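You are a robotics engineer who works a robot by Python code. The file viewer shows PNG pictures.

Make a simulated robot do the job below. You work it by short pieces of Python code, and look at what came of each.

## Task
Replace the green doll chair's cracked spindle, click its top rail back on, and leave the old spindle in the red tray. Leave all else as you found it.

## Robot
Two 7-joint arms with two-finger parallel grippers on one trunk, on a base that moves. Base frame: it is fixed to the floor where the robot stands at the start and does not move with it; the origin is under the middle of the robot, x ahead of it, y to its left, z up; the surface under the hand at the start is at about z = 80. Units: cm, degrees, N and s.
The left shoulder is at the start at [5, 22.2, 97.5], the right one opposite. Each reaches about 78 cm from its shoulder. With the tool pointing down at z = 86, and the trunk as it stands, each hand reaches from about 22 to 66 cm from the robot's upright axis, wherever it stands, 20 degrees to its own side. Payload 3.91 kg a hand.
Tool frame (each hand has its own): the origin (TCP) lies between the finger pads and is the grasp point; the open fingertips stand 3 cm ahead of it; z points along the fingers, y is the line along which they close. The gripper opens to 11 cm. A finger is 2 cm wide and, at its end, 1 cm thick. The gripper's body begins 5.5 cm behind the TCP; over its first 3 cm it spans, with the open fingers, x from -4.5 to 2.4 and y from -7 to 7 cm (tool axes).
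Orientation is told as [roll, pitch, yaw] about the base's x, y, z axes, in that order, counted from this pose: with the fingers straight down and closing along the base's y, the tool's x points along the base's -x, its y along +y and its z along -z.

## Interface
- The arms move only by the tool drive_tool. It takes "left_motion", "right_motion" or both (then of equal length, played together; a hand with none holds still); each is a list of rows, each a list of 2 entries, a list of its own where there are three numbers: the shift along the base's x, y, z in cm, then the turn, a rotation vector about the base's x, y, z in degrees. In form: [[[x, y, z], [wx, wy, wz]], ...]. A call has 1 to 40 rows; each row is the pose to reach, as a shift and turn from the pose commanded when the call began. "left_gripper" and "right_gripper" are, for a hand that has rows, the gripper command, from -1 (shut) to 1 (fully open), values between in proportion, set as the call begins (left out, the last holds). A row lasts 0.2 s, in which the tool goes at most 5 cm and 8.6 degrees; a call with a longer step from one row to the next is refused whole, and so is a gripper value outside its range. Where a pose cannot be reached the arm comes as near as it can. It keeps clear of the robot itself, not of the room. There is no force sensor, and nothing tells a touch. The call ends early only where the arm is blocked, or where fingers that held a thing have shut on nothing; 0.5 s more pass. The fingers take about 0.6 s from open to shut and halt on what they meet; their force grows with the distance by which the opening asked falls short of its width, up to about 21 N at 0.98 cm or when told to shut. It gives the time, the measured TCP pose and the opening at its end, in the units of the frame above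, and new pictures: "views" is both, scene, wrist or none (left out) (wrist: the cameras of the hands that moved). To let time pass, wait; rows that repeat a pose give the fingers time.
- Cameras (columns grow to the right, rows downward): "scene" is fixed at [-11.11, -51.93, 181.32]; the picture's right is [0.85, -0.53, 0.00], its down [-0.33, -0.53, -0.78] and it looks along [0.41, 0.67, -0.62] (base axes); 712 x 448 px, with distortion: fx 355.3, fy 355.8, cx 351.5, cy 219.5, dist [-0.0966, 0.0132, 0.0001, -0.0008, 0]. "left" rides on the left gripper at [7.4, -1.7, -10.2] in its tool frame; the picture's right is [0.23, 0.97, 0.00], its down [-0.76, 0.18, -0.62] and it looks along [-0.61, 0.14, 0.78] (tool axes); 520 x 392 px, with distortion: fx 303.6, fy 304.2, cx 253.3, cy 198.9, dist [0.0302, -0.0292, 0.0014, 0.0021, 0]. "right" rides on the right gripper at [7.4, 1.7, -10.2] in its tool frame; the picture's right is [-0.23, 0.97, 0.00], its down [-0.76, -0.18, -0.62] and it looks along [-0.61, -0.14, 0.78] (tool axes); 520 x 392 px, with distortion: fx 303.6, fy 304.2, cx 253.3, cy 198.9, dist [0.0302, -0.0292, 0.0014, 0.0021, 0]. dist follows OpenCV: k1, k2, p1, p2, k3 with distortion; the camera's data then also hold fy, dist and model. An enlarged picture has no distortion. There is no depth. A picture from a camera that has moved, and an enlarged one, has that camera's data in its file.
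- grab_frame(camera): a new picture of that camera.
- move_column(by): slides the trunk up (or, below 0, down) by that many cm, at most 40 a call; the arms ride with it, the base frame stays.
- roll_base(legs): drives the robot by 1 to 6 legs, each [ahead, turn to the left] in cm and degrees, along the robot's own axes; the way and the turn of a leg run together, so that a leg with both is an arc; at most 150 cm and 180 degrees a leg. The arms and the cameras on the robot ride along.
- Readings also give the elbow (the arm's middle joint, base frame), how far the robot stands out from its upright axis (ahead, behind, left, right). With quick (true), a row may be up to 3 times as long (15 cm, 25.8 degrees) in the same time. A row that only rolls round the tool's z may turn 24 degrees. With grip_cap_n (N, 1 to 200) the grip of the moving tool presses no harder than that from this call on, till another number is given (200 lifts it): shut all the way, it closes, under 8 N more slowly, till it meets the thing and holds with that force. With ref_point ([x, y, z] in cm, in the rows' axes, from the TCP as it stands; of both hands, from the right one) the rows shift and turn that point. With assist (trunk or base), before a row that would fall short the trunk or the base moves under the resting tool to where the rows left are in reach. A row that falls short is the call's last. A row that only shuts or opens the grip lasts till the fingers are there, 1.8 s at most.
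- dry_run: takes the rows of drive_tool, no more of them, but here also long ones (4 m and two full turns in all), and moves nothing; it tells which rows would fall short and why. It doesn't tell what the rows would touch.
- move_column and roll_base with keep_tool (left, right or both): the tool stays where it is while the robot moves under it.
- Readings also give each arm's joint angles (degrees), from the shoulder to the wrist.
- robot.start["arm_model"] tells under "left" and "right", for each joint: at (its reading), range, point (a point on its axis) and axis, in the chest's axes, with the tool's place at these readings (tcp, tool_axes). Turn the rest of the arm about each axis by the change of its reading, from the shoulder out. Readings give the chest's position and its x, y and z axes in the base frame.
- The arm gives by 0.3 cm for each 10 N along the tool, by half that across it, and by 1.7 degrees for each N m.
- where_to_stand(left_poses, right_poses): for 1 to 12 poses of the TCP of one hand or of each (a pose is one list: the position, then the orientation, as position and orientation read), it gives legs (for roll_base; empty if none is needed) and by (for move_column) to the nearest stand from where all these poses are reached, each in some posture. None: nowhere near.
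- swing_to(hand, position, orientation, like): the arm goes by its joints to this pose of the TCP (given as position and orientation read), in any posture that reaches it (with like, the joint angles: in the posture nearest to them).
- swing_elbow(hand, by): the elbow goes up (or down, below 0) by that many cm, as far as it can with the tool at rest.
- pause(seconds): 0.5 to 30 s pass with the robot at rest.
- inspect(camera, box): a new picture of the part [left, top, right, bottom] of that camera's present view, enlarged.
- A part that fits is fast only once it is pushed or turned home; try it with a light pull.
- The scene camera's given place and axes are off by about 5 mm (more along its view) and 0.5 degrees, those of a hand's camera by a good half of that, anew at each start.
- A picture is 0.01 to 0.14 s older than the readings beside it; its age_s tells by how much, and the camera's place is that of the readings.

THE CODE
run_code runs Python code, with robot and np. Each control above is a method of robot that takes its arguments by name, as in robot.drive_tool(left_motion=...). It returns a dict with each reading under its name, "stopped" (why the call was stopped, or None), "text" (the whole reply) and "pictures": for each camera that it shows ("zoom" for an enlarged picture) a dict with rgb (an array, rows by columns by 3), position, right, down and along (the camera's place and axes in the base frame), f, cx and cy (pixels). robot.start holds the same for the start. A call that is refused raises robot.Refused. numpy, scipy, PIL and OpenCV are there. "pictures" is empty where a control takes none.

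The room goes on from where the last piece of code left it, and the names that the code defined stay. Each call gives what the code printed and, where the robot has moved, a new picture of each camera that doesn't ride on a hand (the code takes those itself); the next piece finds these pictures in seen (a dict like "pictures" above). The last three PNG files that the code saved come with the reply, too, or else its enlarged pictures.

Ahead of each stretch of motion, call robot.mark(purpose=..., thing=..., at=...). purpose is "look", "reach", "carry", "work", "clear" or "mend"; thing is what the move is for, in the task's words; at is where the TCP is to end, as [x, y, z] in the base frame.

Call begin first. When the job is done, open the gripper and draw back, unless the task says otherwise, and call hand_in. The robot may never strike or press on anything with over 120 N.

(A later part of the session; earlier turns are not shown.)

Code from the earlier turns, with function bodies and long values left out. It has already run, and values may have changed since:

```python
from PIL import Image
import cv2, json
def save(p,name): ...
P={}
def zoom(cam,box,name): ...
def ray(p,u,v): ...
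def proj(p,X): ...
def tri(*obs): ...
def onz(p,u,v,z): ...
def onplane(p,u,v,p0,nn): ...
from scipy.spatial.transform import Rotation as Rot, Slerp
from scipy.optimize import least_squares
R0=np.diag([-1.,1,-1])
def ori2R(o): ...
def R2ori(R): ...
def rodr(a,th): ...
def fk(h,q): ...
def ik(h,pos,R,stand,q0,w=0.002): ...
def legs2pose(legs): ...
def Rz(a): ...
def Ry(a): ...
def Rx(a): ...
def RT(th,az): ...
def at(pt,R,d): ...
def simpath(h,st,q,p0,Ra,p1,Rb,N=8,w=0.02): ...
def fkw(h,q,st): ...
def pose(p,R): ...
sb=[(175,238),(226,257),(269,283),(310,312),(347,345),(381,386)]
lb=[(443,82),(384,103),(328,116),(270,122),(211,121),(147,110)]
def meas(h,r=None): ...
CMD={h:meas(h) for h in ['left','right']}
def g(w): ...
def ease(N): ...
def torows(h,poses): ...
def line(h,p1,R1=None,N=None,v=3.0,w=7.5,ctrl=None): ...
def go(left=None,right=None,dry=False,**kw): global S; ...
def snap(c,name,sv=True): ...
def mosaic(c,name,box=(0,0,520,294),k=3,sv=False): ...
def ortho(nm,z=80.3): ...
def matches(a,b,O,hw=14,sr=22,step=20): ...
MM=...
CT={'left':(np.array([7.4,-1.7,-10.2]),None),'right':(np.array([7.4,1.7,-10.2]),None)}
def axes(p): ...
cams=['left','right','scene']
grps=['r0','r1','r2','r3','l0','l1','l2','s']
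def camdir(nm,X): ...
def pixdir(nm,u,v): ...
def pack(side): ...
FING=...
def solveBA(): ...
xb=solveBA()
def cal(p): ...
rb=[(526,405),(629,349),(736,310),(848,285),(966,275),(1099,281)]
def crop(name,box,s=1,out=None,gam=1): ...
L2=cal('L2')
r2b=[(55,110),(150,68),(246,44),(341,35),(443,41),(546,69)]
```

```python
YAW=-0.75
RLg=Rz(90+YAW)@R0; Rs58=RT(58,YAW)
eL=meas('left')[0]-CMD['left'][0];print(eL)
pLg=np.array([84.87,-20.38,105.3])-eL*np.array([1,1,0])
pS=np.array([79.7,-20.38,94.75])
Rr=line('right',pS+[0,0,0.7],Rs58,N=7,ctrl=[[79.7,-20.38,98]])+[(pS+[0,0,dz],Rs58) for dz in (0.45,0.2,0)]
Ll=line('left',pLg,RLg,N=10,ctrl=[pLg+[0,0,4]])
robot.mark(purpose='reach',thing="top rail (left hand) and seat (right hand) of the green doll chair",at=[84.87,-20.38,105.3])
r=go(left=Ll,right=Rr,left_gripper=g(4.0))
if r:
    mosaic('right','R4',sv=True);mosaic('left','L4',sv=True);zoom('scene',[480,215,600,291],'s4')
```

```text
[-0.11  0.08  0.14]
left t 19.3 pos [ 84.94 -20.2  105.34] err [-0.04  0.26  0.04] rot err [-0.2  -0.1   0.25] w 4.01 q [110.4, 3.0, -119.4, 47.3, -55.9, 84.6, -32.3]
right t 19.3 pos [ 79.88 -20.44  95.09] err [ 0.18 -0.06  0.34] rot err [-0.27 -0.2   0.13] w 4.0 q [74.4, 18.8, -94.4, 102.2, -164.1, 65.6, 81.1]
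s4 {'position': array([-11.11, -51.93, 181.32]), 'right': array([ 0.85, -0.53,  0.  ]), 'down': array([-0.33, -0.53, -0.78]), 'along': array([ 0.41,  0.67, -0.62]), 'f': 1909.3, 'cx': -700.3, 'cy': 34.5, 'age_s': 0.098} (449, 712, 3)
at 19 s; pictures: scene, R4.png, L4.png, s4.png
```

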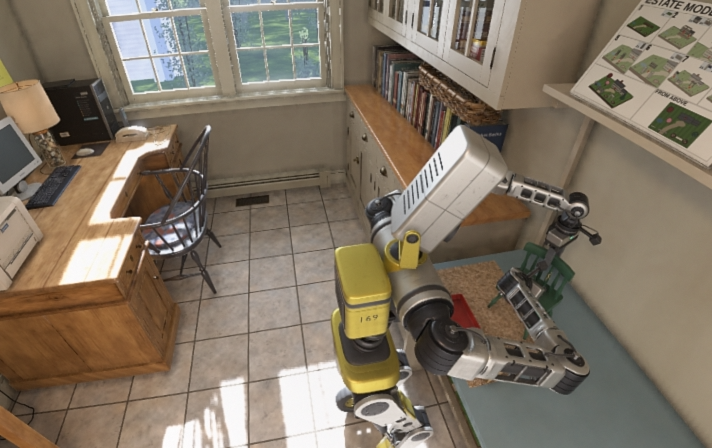

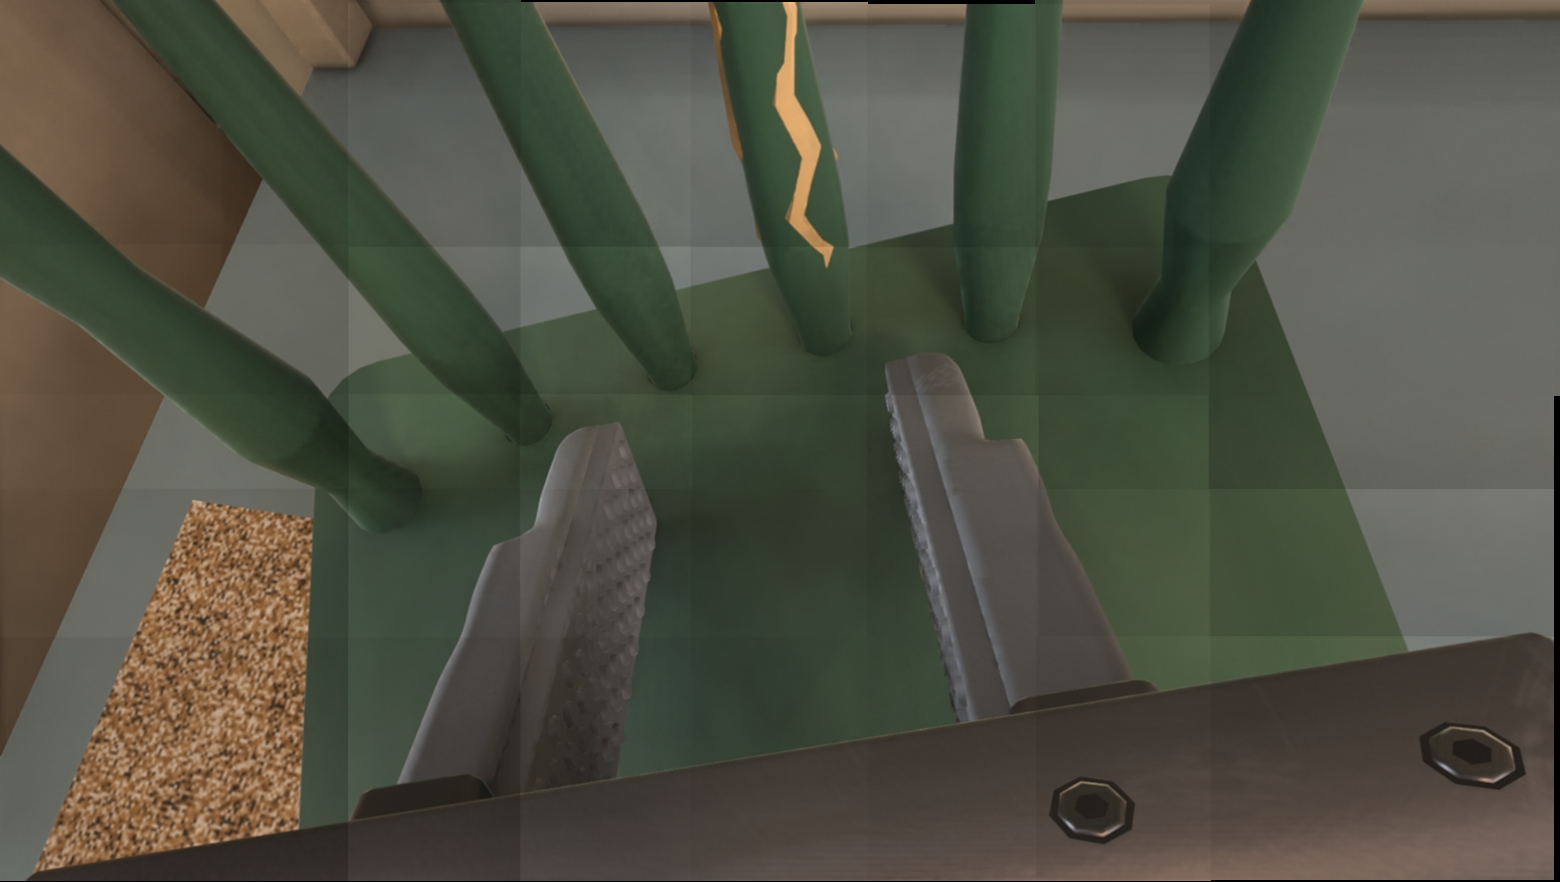

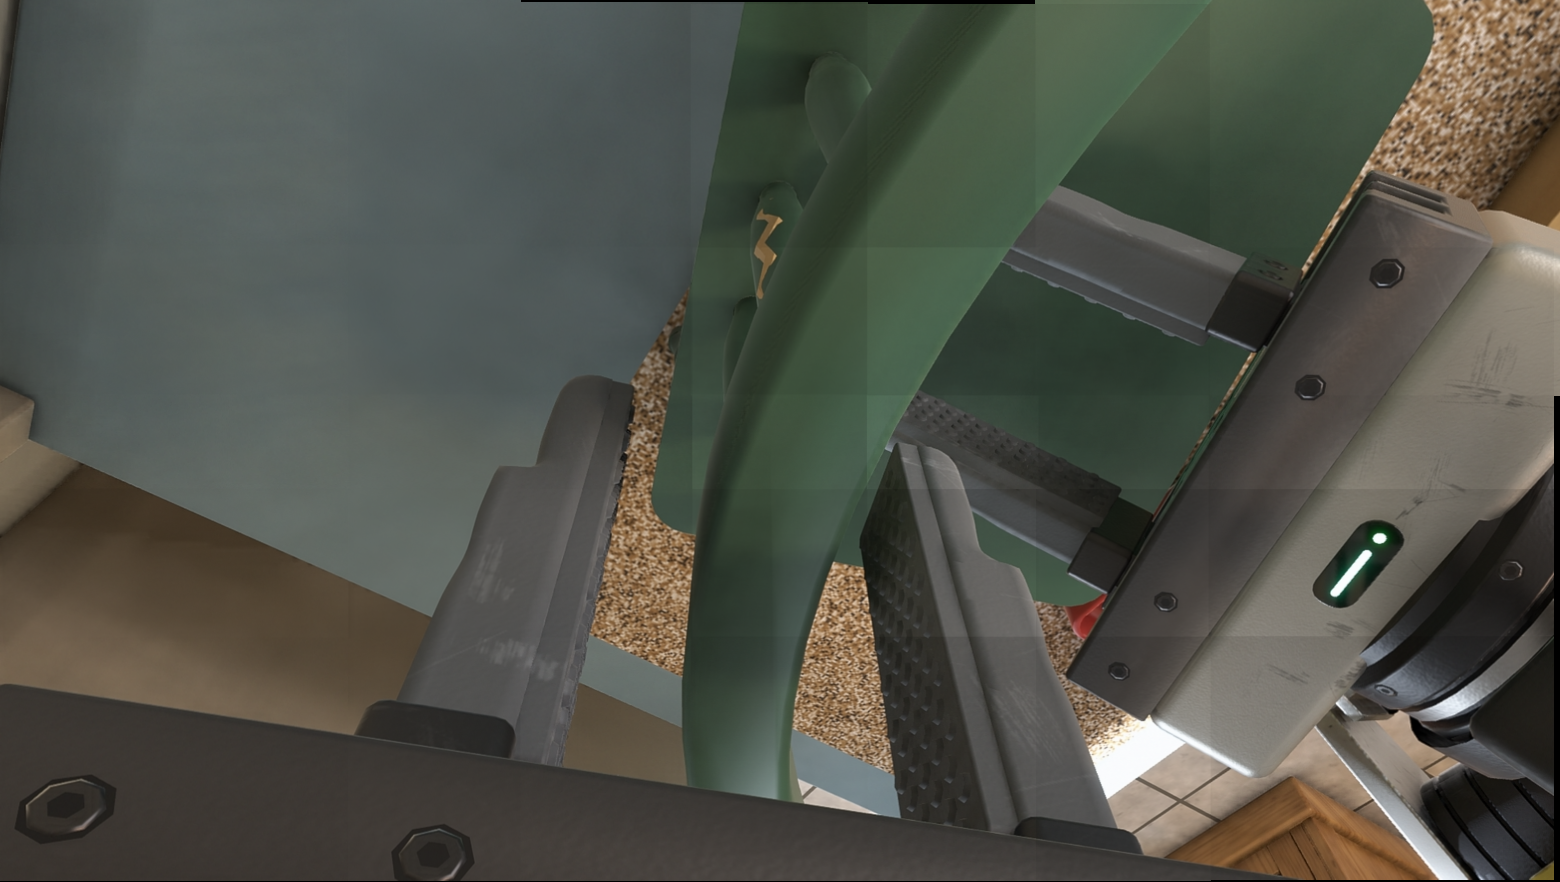

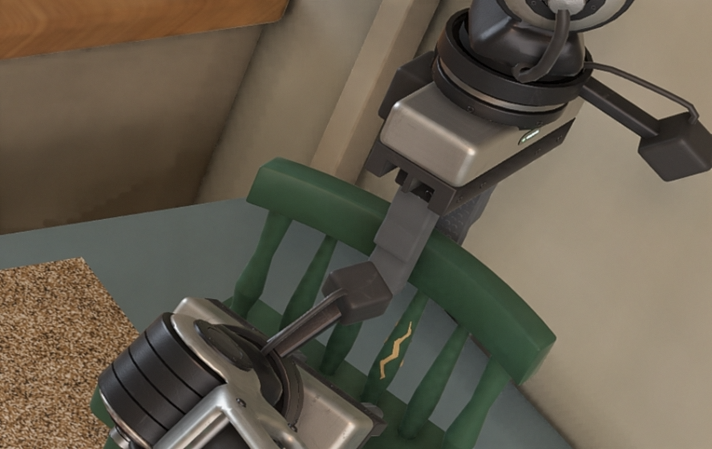

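```python
L4=cal('L4');print(P['L4']['position'],P['L4']['tcp'][0]+P['L4']['tcp'][1]@CT['left'][0])
print('front top');print(np.array([onz(L4,u,v,105.3) for u,v in [(1208,5),(1060,185),(1003,260),(917,392),(833,561),(796,700)]]))
print('back top');print(np.array([onz(L4,u,v,105.3) for u,v in [(1020,5),(870,190),(770,350),(697,535),(682,700)]]))
print('back bottom');print(np.array([onz(L4,u,v,102.3) for u,v in [(925,5),(871,90),(803,205),(757,310)]]))
R4=cal('R4');print(np.array([onz(R4,u,v,92.5) for u,v in [(382,495),(525,420),(670,365),(824,330),(991,317),(1178,325)]]))
print(onz(R4,192,500,80.06),onz(cal('R3'),306,441,80.06))
print(robot.grab_frame(camera='left')['text'])
```

```text
[ 86.75 -27.71 115.62] [ 86.62 -27.59 115.59]
front top
[[ 82.37 -27.68 105.3 ]
 [ 83.04 -25.91 105.3 ]
 [ 83.33 -25.06 105.3 ]
 [ 83.73 -23.38 105.3 ]
 [ 84.03 -20.74 105.3 ]
 [ 83.86 -18.04 105.3 ]]
back top
[[ 84.07 -27.29 105.3 ]
 [ 84.95 -25.43 105.3 ]
 [ 85.56 -23.5  105.3 ]
 [ 85.92 -20.75 105.3 ]
 [ 85.59 -17.65 105.3 ]]
back bottom
[[ 84.42 -26.91 102.3 ]
 [ 84.78 -25.9  102.3 ]
 [ 85.27 -24.36 102.3 ]
 [ 85.56 -22.8  102.3 ]]
[[ 83.5  -13.17  92.5 ]
 [ 84.38 -16.02  92.5 ]
 [ 84.83 -18.84  92.5 ]
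 [ 84.8  -21.67  92.5 ]
 [ 84.29 -24.48  92.5 ]
 [ 83.34 -27.28  92.5 ]]
[92.83  2.45 80.06] [92.88  2.35 80.06]
taken
at 19 s; pictures: none, as the robot has not moved
```

```python
pLg=CMD['left'][0]+[-0.08,-0.1,0]; pS2=pS+[0,0,-0.12]
robot.mark(purpose='reach',thing="green doll chair's top rail",at=[84.87,-20.38,105.3])
r=go(left=[(pLg,RLg)]*3,right=[(pS2,Rs58)]*3,left_gripper=-1)
if r:
    mosaic('right','R5');mosaic('left','L5',sv=True);zoom('scene',[480,215,600,291],'s5')
    GRIP0=meas('left')
```

```text
left t 20.0 pos [ 84.94 -20.41 105.42] err [0.04 0.15 0.12] rot err [-0.2  -0.1   0.25] w 1.76 q [110.5, 2.9, -119.4, 47.4, -55.9, 84.6, -32.2]
right t 20.0 pos [ 79.9  -20.4   95.08] err [ 0.2  -0.02  0.45] rot err [-0.21 -0.2   0.01] w 4.0 q [74.3, 18.8, -94.4, 102.2, -164.3, 65.5, 81.2]
s5 {'position': array([-11.11, -51.93, 181.32]), 'right': array([ 0.85, -0.53,  0.  ]), 'down': array([-0.33, -0.53, -0.78]), 'along': array([ 0.41,  0.67, -0.62]), 'f': 1909.3, 'cx': -700.3, 'cy': 34.5, 'age_s': 0.099} (449, 712, 3)
at 20 s; pictures: scene, L5.png, s5.png
```

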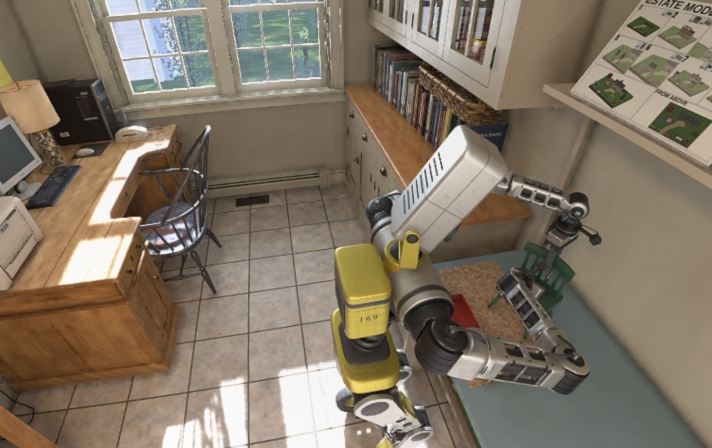

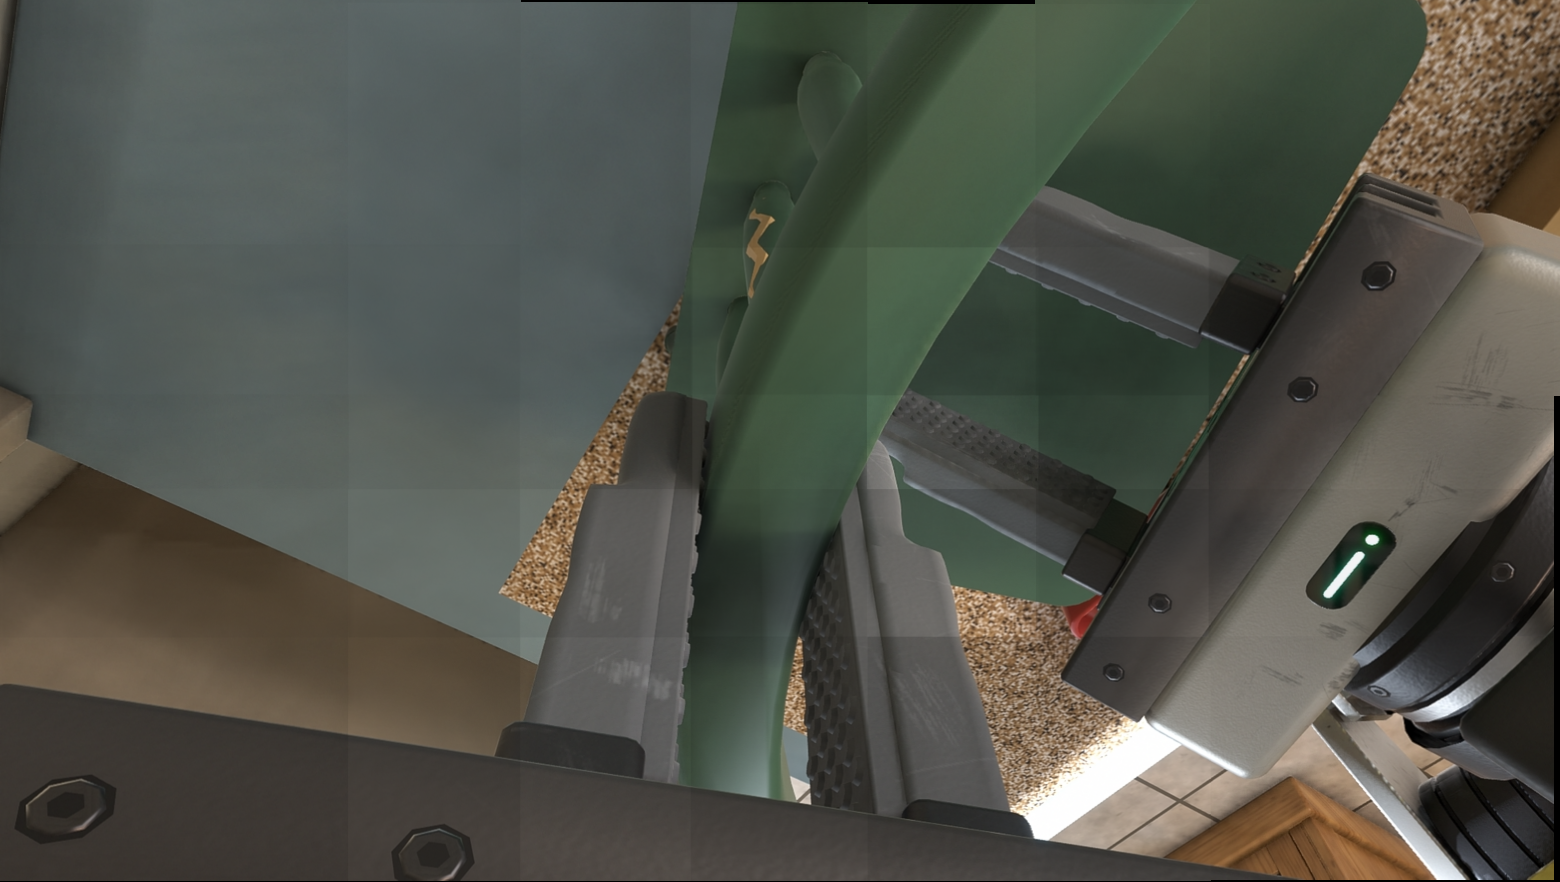

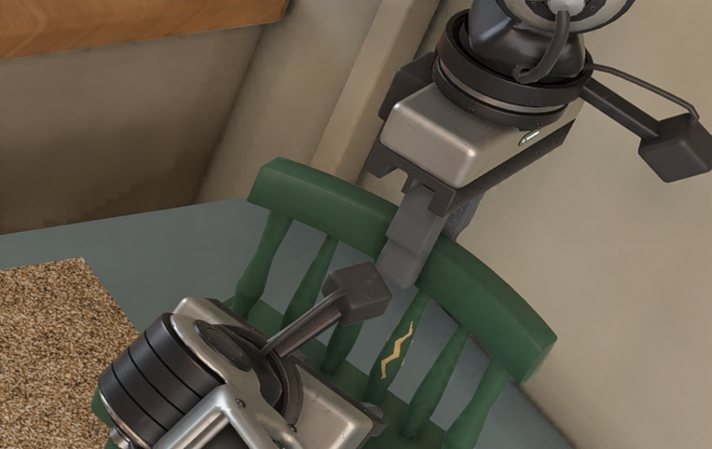

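```python
robot.mark(purpose='work',thing="green doll chair's top rail, pull it off",at=[84.9,-20.4,107.0])
r=go(left=[(pLg+[0,0,dz],RLg) for dz in np.linspace(0.2,1.6,8)])
if r:
    print(meas('right')[0])
    mosaic('right','R6');mosaic('left','L6',sv=True);zoom('scene',[480,215,600,291],'s6')
```

```text
left t 22.0 pos [ 84.82 -20.43 107.11] err [-0.08  0.13  0.21] rot err [-0.2  -0.1   0.15] w 1.76 q [111.6, 2.3, -118.6, 46.0, -55.4, 86.6, -32.6]
[ 79.89 -20.41  95.08]
s6 {'position': array([-11.11, -51.93, 181.32]), 'right': array([ 0.85, -0.53,  0.  ]), 'down': array([-0.33, -0.53, -0.78]), 'along': array([ 0.41,  0.67, -0.62]), 'f': 1909.3, 'cx': -700.3, 'cy': 34.5, 'age_s': 0.101} (449, 712, 3)
at 22 s; pictures: scene, L6.png, s6.png
```

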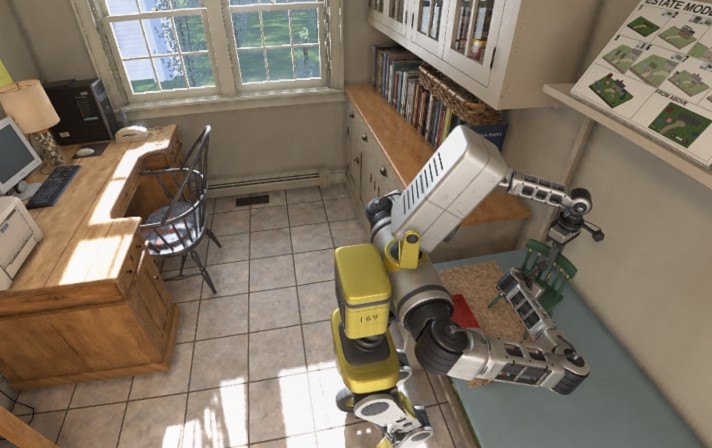

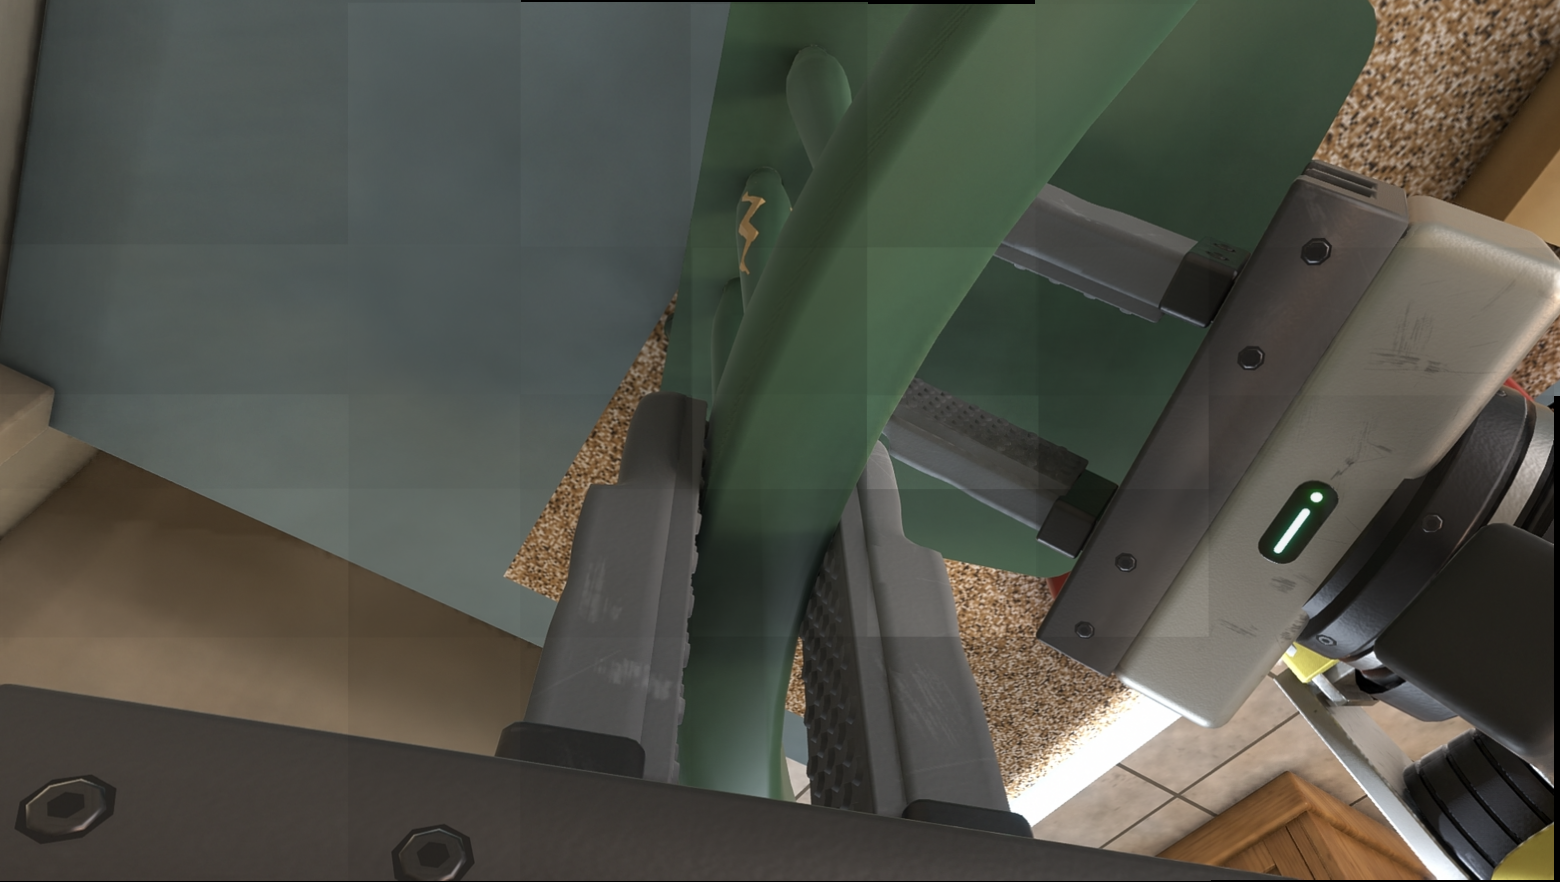

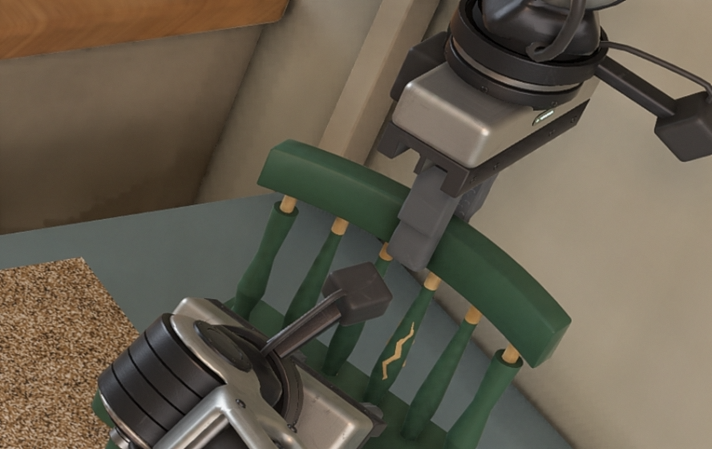

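```python
pAside=pLg+[0,18,5.2]
robot.mark(purpose='carry',thing="green doll chair's top rail, lift it off and hold it aside",at=[float(x) for x in pAside])
pre=[(pLg+[0,0,dz],RLg) for dz in (2.0,2.6,3.4)]
keep=CMD['left'];CMD['left']=pre[-1]
rest=line('left',pAside,RLg,N=9,ctrl=[pLg+[0,0,5.2]]);CMD['left']=keep
r=go(left=pre+rest)
if r:
    mosaic('right','R7',sv=True);zoom('scene',[480,215,600,291],'s7')
```

```text
left t 24.9 pos [ 84.87  -2.43 110.55] err [-0.03  0.13  0.05] rot err [-0.3  -0.1   0.25] w 1.76 q [126.0, 34.9, -122.6, 79.9, -59.8, 85.9, -34.2]
s7 {'position': array([-11.11, -51.93, 181.32]), 'right': array([ 0.85, -0.53,  0.  ]), 'down': array([-0.33, -0.53, -0.78]), 'along': array([ 0.41,  0.67, -0.62]), 'f': 1909.3, 'cx': -700.3, 'cy': 34.5, 'age_s': 0.087} (449, 712, 3)
at 25 s; pictures: scene, R7.png, s7.png
```

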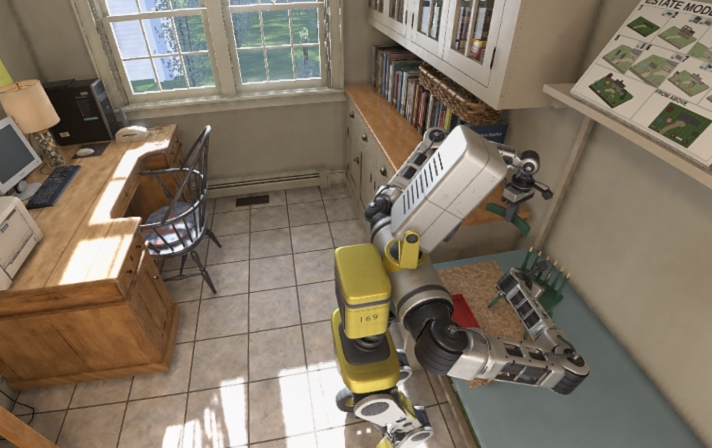

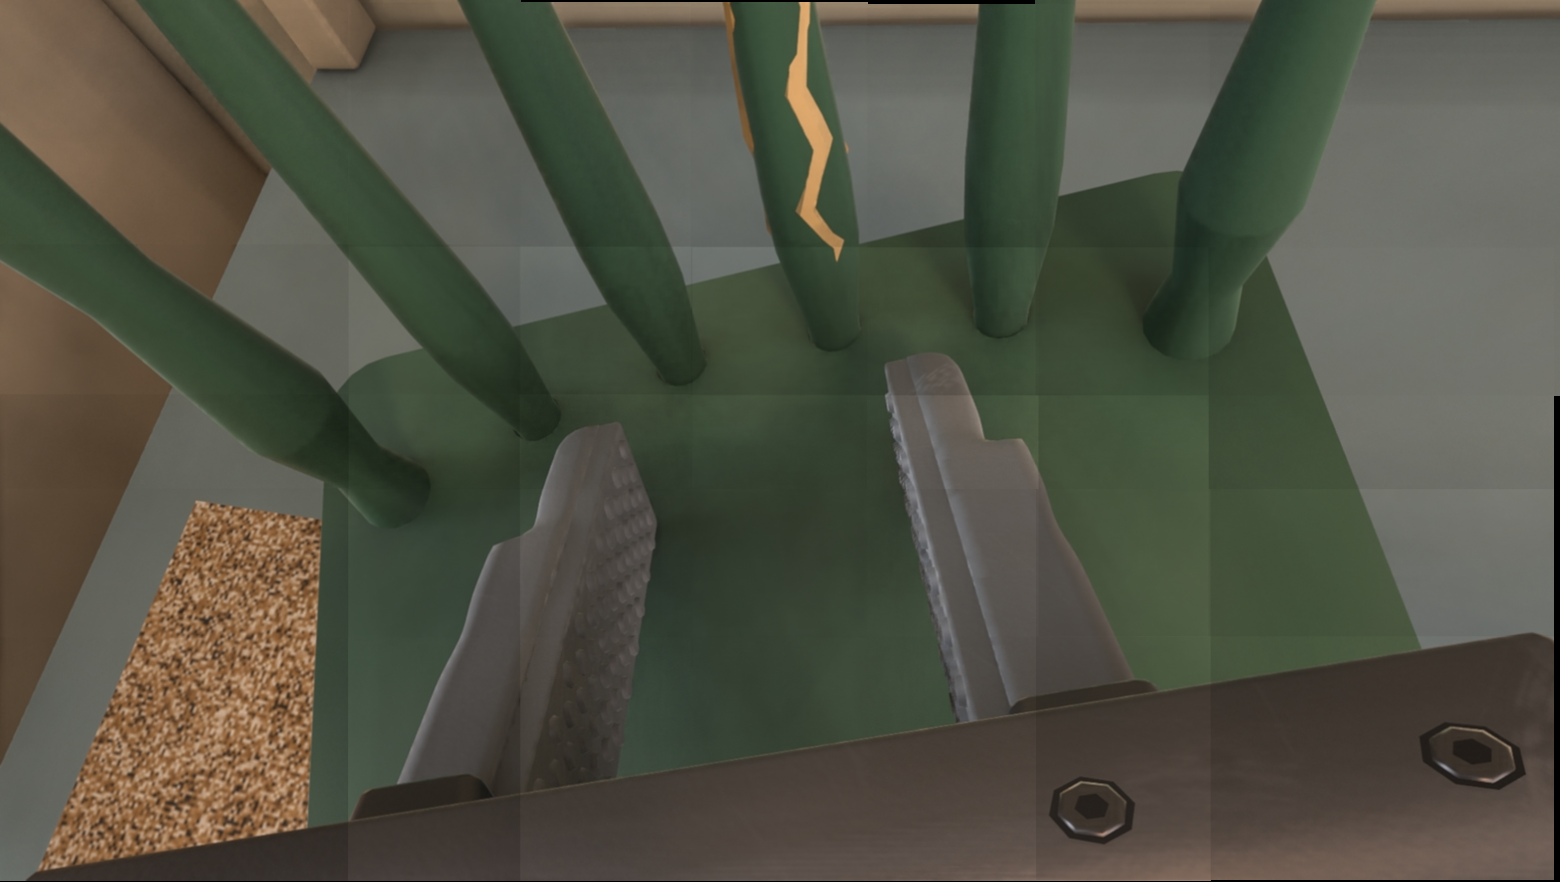

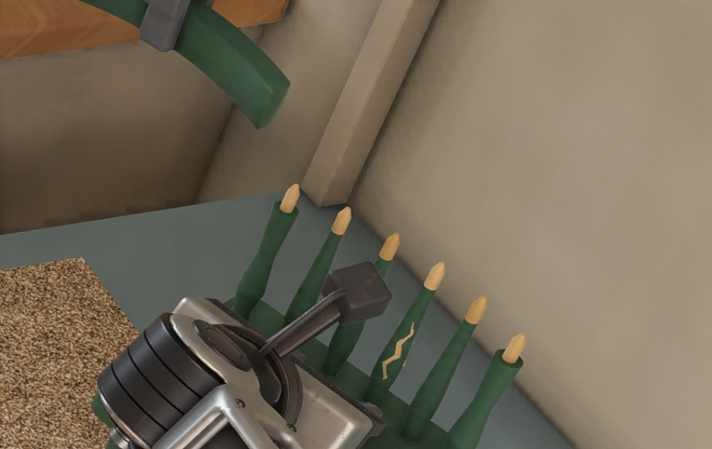

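```python
R7=cal('R7');B7=np.array([onz(R7,u,v,92.5) for u,v in [(391,490),(534,415),(680,360),(834,325),(1001,312),(1189,320)]]);print(B7)
def toolcam(p):
    if isinstance(p,str): p=P[p]
    t_,A=CT[p['cam']];C=xb[:18].reshape(3,6)[cams.index(p['cam'])];q=dict(p)
    o=t_+A@C[:3];A=A@Rot.from_rotvec(C[3:],degrees=True).as_matrix()
    q.update(position=o,right=A[:,0],down=A[:,1],along=A[:,2]);return q
T=toolcam('R7')
for uv in [(885,364),(950,358),(965,378),(985,440),(1022,440),(621,423),(560,440),(536,528),(494,545)]:
    print(uv,onplane(T,*uv,np.array([0.9,0,0]),np.array([1.,0,0])))
print('tip',onplane(cal('s7') if 'cam' in P['s7'] else cal({**P['s7'],'cam':'scene'}),442,261,B7[3],np.array([1.,0,0])))
GP=np.array([B7[3,0],B7[3,1],101.0])
eR=np.array([0.1,-0.03,0.08])
pG=at(GP,Rs58,1.9)-eR; pPre=pG-Rz(YAW)@[3.0,0,0]+[0,0,0.6]
print(pG,pPre)
robot.mark(purpose='reach',thing="cracked spindle",at=[float(x) for x in pG])
r=go(right=line('right',pPre,Rs58,N=6,ctrl=[CMD['right'][0]+[0,0,3.5]]))
if r: pass
```

```text
[[ 83.51 -13.26  92.5 ]
 [ 84.38 -16.12  92.5 ]
 [ 84.81 -18.96  92.5 ]
 [ 84.78 -21.78  92.5 ]
 [ 84.25 -24.58  92.5 ]
 [ 83.29 -27.39  92.5 ]]
(885, 364) [0.9  2.11 2.99]
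(950, 358) [0.9  3.04 2.71]
(965, 378) [0.9  3.14 1.99]
(985, 440) [0.9  3.08 0.22]
(1022, 440) [0.9  3.5  0.04]
(621, 423) [ 0.9  -2.09  2.97]
(560, 440) [ 0.9  -3.09  2.84]
(536, 528) [ 0.9  -2.97  0.33]
(494, 545) [ 0.9  -3.53  0.12]
tip [ 84.78 -21.83 104.28]
[ 83.07 -21.73 101.93] [ 80.07 -21.69 102.53]
right t 26.5 pos [ 80.21 -21.57 102.4 ] err [ 0.14  0.12 -0.13] rot err [-0.37  0.1   0.06] w 4.0 q [82.6, 21.1, -89.4, 105.7, -152.5, 68.6, 75.6]
at 26 s; pictures: scene
```

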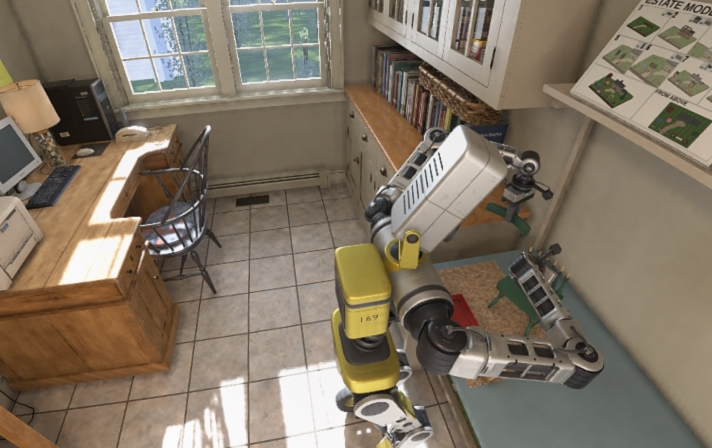

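```python
mosaic('right','R8',sv=True);zoom('scene',[480,215,600,291],'s8')
```

```text
s8 {'position': array([-11.11, -51.93, 181.32]), 'right': array([ 0.85, -0.53,  0.  ]), 'down': array([-0.33, -0.53, -0.78]), 'along': array([ 0.41,  0.67, -0.62]), 'f': 1909.3, 'cx': -700.3, 'cy': 34.5, 'age_s': 0.088} (449, 712, 3)
at 26 s; pictures: R8.png, s8.png
```

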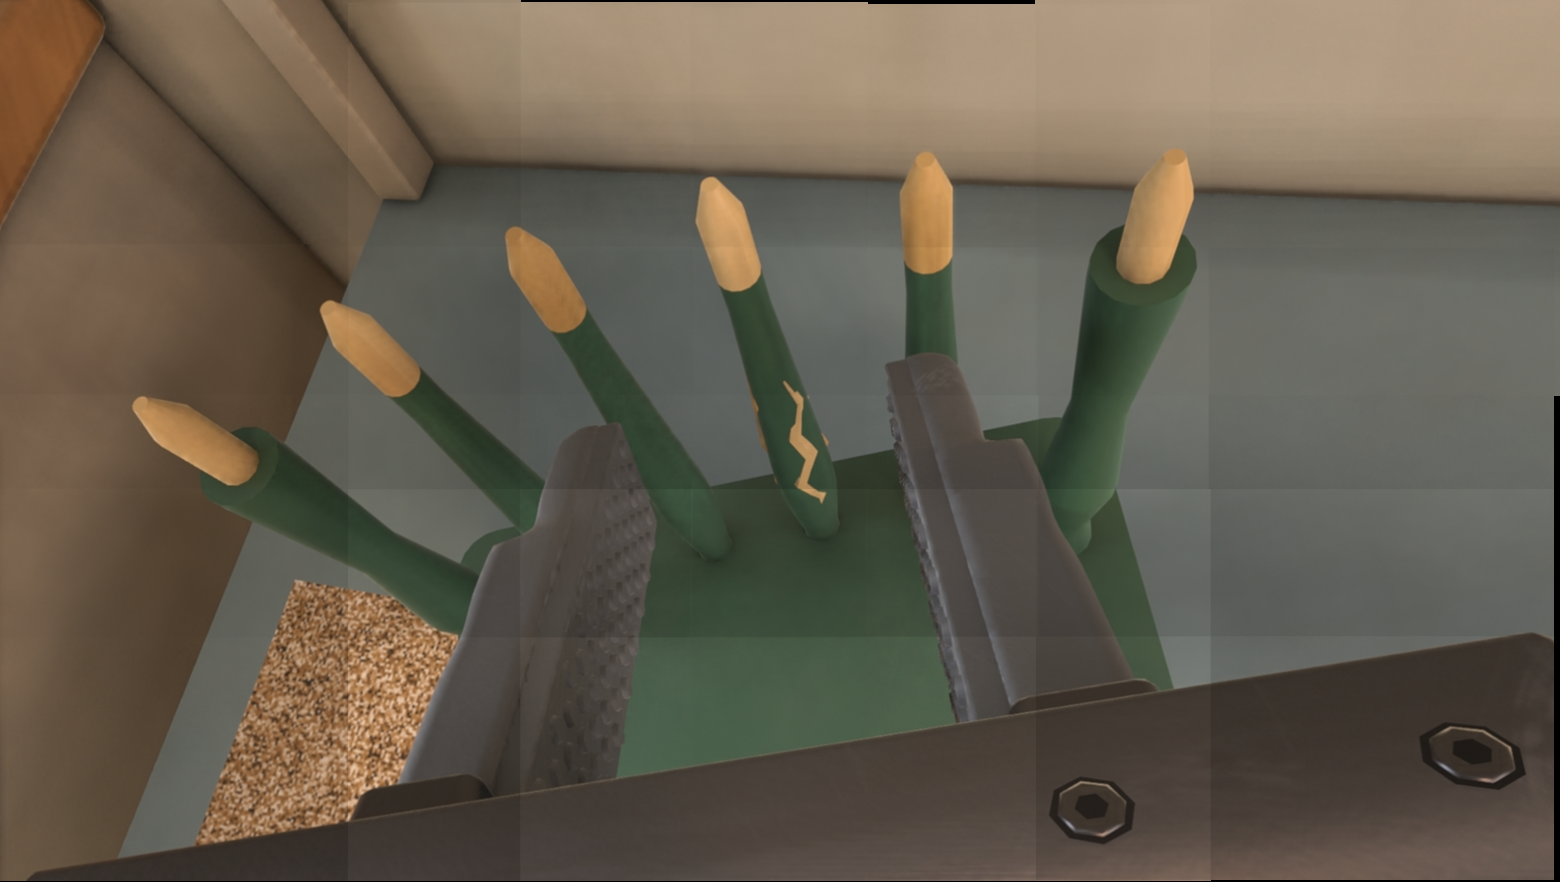

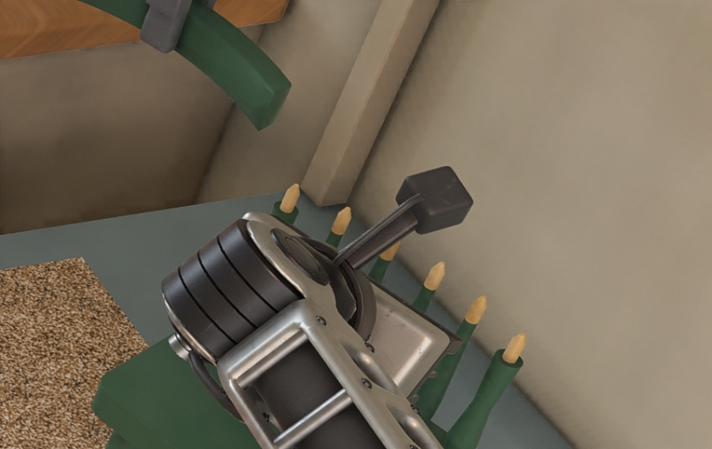

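```python
def wcam(p):
    if isinstance(p,str): p=P[p]
    q=toolcam(p);t_,R=p['tcp']
    q.update(position=t_+R@q['position'],right=R@q['right'],down=R@q['down'],along=R@q['along']);return q
W=wcam('R8')
tips8=[(142,404),(329,308),(515,235),(710,185),(925,159),(1174,157)]
for z in [104.1,104.3]: print(np.array([onz(W,u,v,z) for u,v in tips8]))
print('base',onz(W,715,543,92.5),onz(W,822,522,92.5))
print('collar',onz(W,740,273,102.3),onz(W,1143,264,102.3))
print(W['position'],cal('R8')['position'],onz(W,296,580,80.06))
```

```text
[[ 83.68 -13.26 104.1 ]
 [ 84.51 -16.18 104.1 ]
 [ 84.94 -19.01 104.1 ]
 [ 84.92 -21.82 104.1 ]
 [ 84.43 -24.63 104.1 ]
 [ 83.51 -27.47 104.1 ]]
[[ 83.5  -13.47 104.3 ]
 [ 84.32 -16.32 104.3 ]
 [ 84.74 -19.1  104.3 ]
 [ 84.72 -21.85 104.3 ]
 [ 84.25 -24.6  104.3 ]
 [ 83.34 -27.38 104.3 ]]
base [ 84.95 -19.04  92.5 ] [ 84.92 -21.84  92.5 ]
collar [ 84.89 -21.84 102.3 ] [ 83.38 -27.42 102.3 ]
[ 75.46 -23.08 113.62] [ 75.38 -23.05 113.59] [92.91  2.43 80.06]
at 26 s; pictures: none, as the robot has not moved
```

```python
GP=np.array([84.85,-21.84,101.0])
pG=CMD['right'][0]+at(GP,Rs58,1.9)-P['R8']['tcp'][0]
r=go(right=line('right',pG-Rz(YAW)@[2.8,0,0],N=2),right_gripper=g(1.65))
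if r and abs(r['right_grip_width']-1.65)<0.12:
    mosaic('right','R9',box=(120,0,420,240));W=wcam('R9')
    crop('R9',(0,0,900,720))
    print(proj(W,[84.85,-21.84,104.2]))
    e=meas('right')[0]-CMD['right'][0]
    if abs(meas('right')[0][1]+21.78)<0.18:
        r=go(right=line('right',pG,N=5))
        mosaic('right','R10',sv=True)
```

```text
right t 27.2 pos [ 80.39 -21.88 101.99] err [ 0.09  0.02 -0.14] rot err [-0.37  0.1   0.06] w 1.64 q [82.2, 21.4, -89.6, 105.0, -152.8, 67.8, 75.3]
[320.93 176.59]
right t 28.7 pos [ 83.1  -21.98 102.19] err [ 0.   -0.04  0.06] rot err [-0.32  0.1   0.14] w 1.64 q [82.4, 18.6, -88.9, 97.9, -151.4, 64.2, 72.5]
at 29 s; pictures: scene, R9_c.png, R10.png
```

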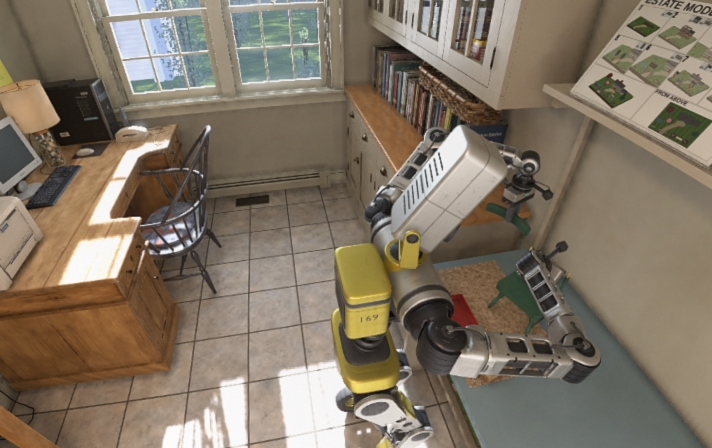

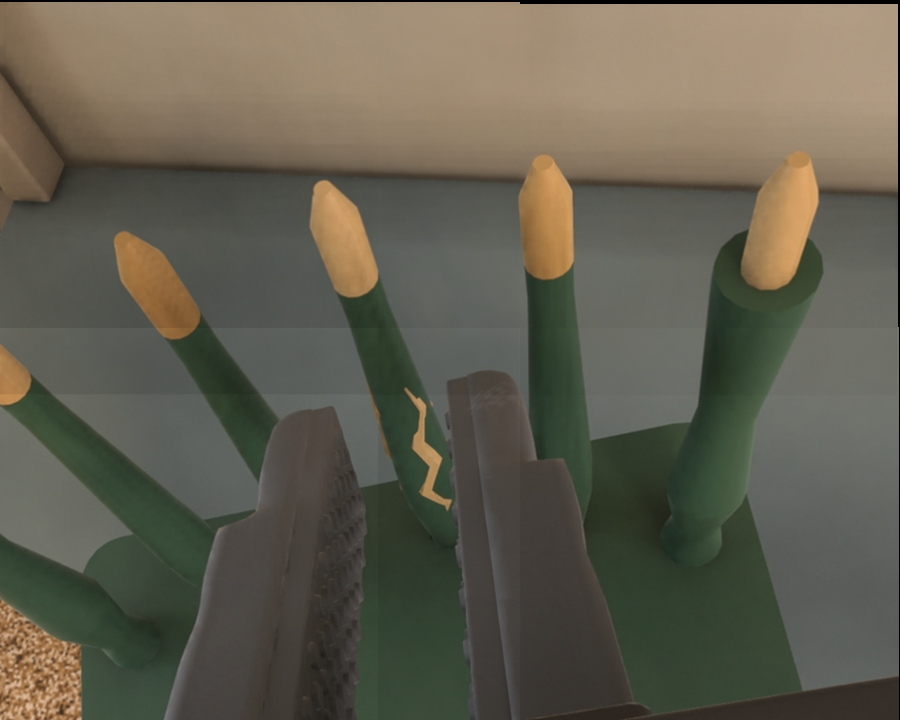

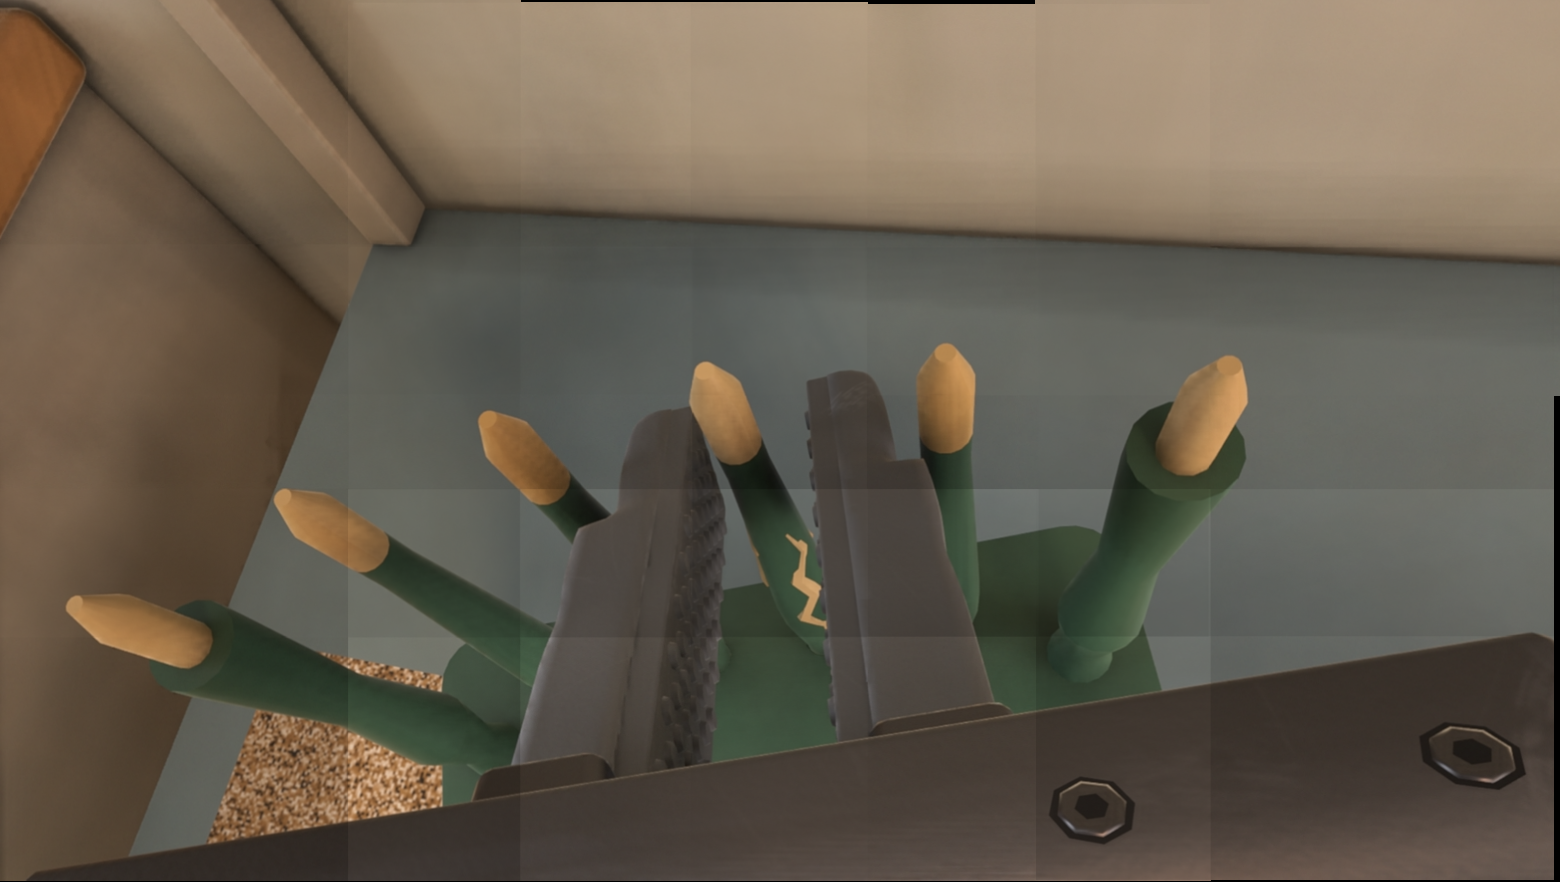

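```python
W=wcam('R10');t_,R=P['R10']['tcp']
tips10=[(75,605),(283,498),(489,420),(705,371),(945,353),(1229,365)]
X=np.array([onz(W,u,v,104.2) for u,v in tips10]);print(X)
c=onz(W,739,444,102.3);print(c,R.T@(c-t_),R.T@(X[3]-t_))
off=(R.T@(np.r_[c[:2],101]-t_))[1];print('lateral',off)
pG=CMD['right'][0]+R[:,1]*off
r=go(right=[(pG,Rs58)]*3,right_gripper=-1)
if r:
    mosaic('right','R11',sv=True);zoom('scene',[480,235,600,311],'s11')
    robot.mark(purpose='work',thing="cracked spindle, pull it out of the seat",at=[float(x) for x in pG+[0,0,3]])
    r=go(right=[(pG+[0,0,dz],Rs58) for dz in (0.15,0.4,0.7,1.0)])
    mosaic('right','R12',sv=True);zoom('scene',[480,235,600,311],'s12')
```

```text
[[ 83.45 -13.32 104.2 ]
 [ 84.32 -16.25 104.2 ]
 [ 84.75 -19.08 104.2 ]
 [ 84.74 -21.87 104.2 ]
 [ 84.24 -24.67 104.2 ]
 [ 83.31 -27.51 104.2 ]]
[ 84.75 -21.88 102.3 ] [ 0.97 -0.12  1.34] [ 2.57 -0.11  0.32]
lateral -0.12440120908371932
right t 29.4 pos [ 83.17 -21.86 101.98] err [ 0.07 -0.04 -0.15] rot err [-0.37  0.    0.06] w 0.73 q [82.4, 18.4, -88.9, 97.8, -151.5, 64.4, 72.6]
s11 {'position': array([-11.11, -51.93, 181.32]), 'right': array([ 0.85, -0.53,  0.  ]), 'down': array([-0.33, -0.53, -0.78]), 'along': array([ 0.41,  0.67, -0.62]), 'f': 1898.4, 'cx': -696.4, 'cy': -76.2, 'age_s': 0.108} (449, 712, 3)
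right t 30.6 pos [ 83.22 -21.78 103.1 ] err [ 0.12  0.04 -0.03] rot err [-0.37  0.1   0.06] w 0.73 q [84.2, 18.4, -89.2, 98.0, -149.7, 64.5, 72.5]
s12 {'position': array([-11.11, -51.93, 181.32]), 'right': array([ 0.85, -0.53,  0.  ]), 'down': array([-0.33, -0.53, -0.78]), 'along': array([ 0.41,  0.67, -0.62]), 'f': 1898.4, 'cx': -696.4, 'cy': -76.2, 'age_s': 0.093} (449, 712, 3)
at 31 s; pictures: scene, s11.png, R12.png, s12.png
```

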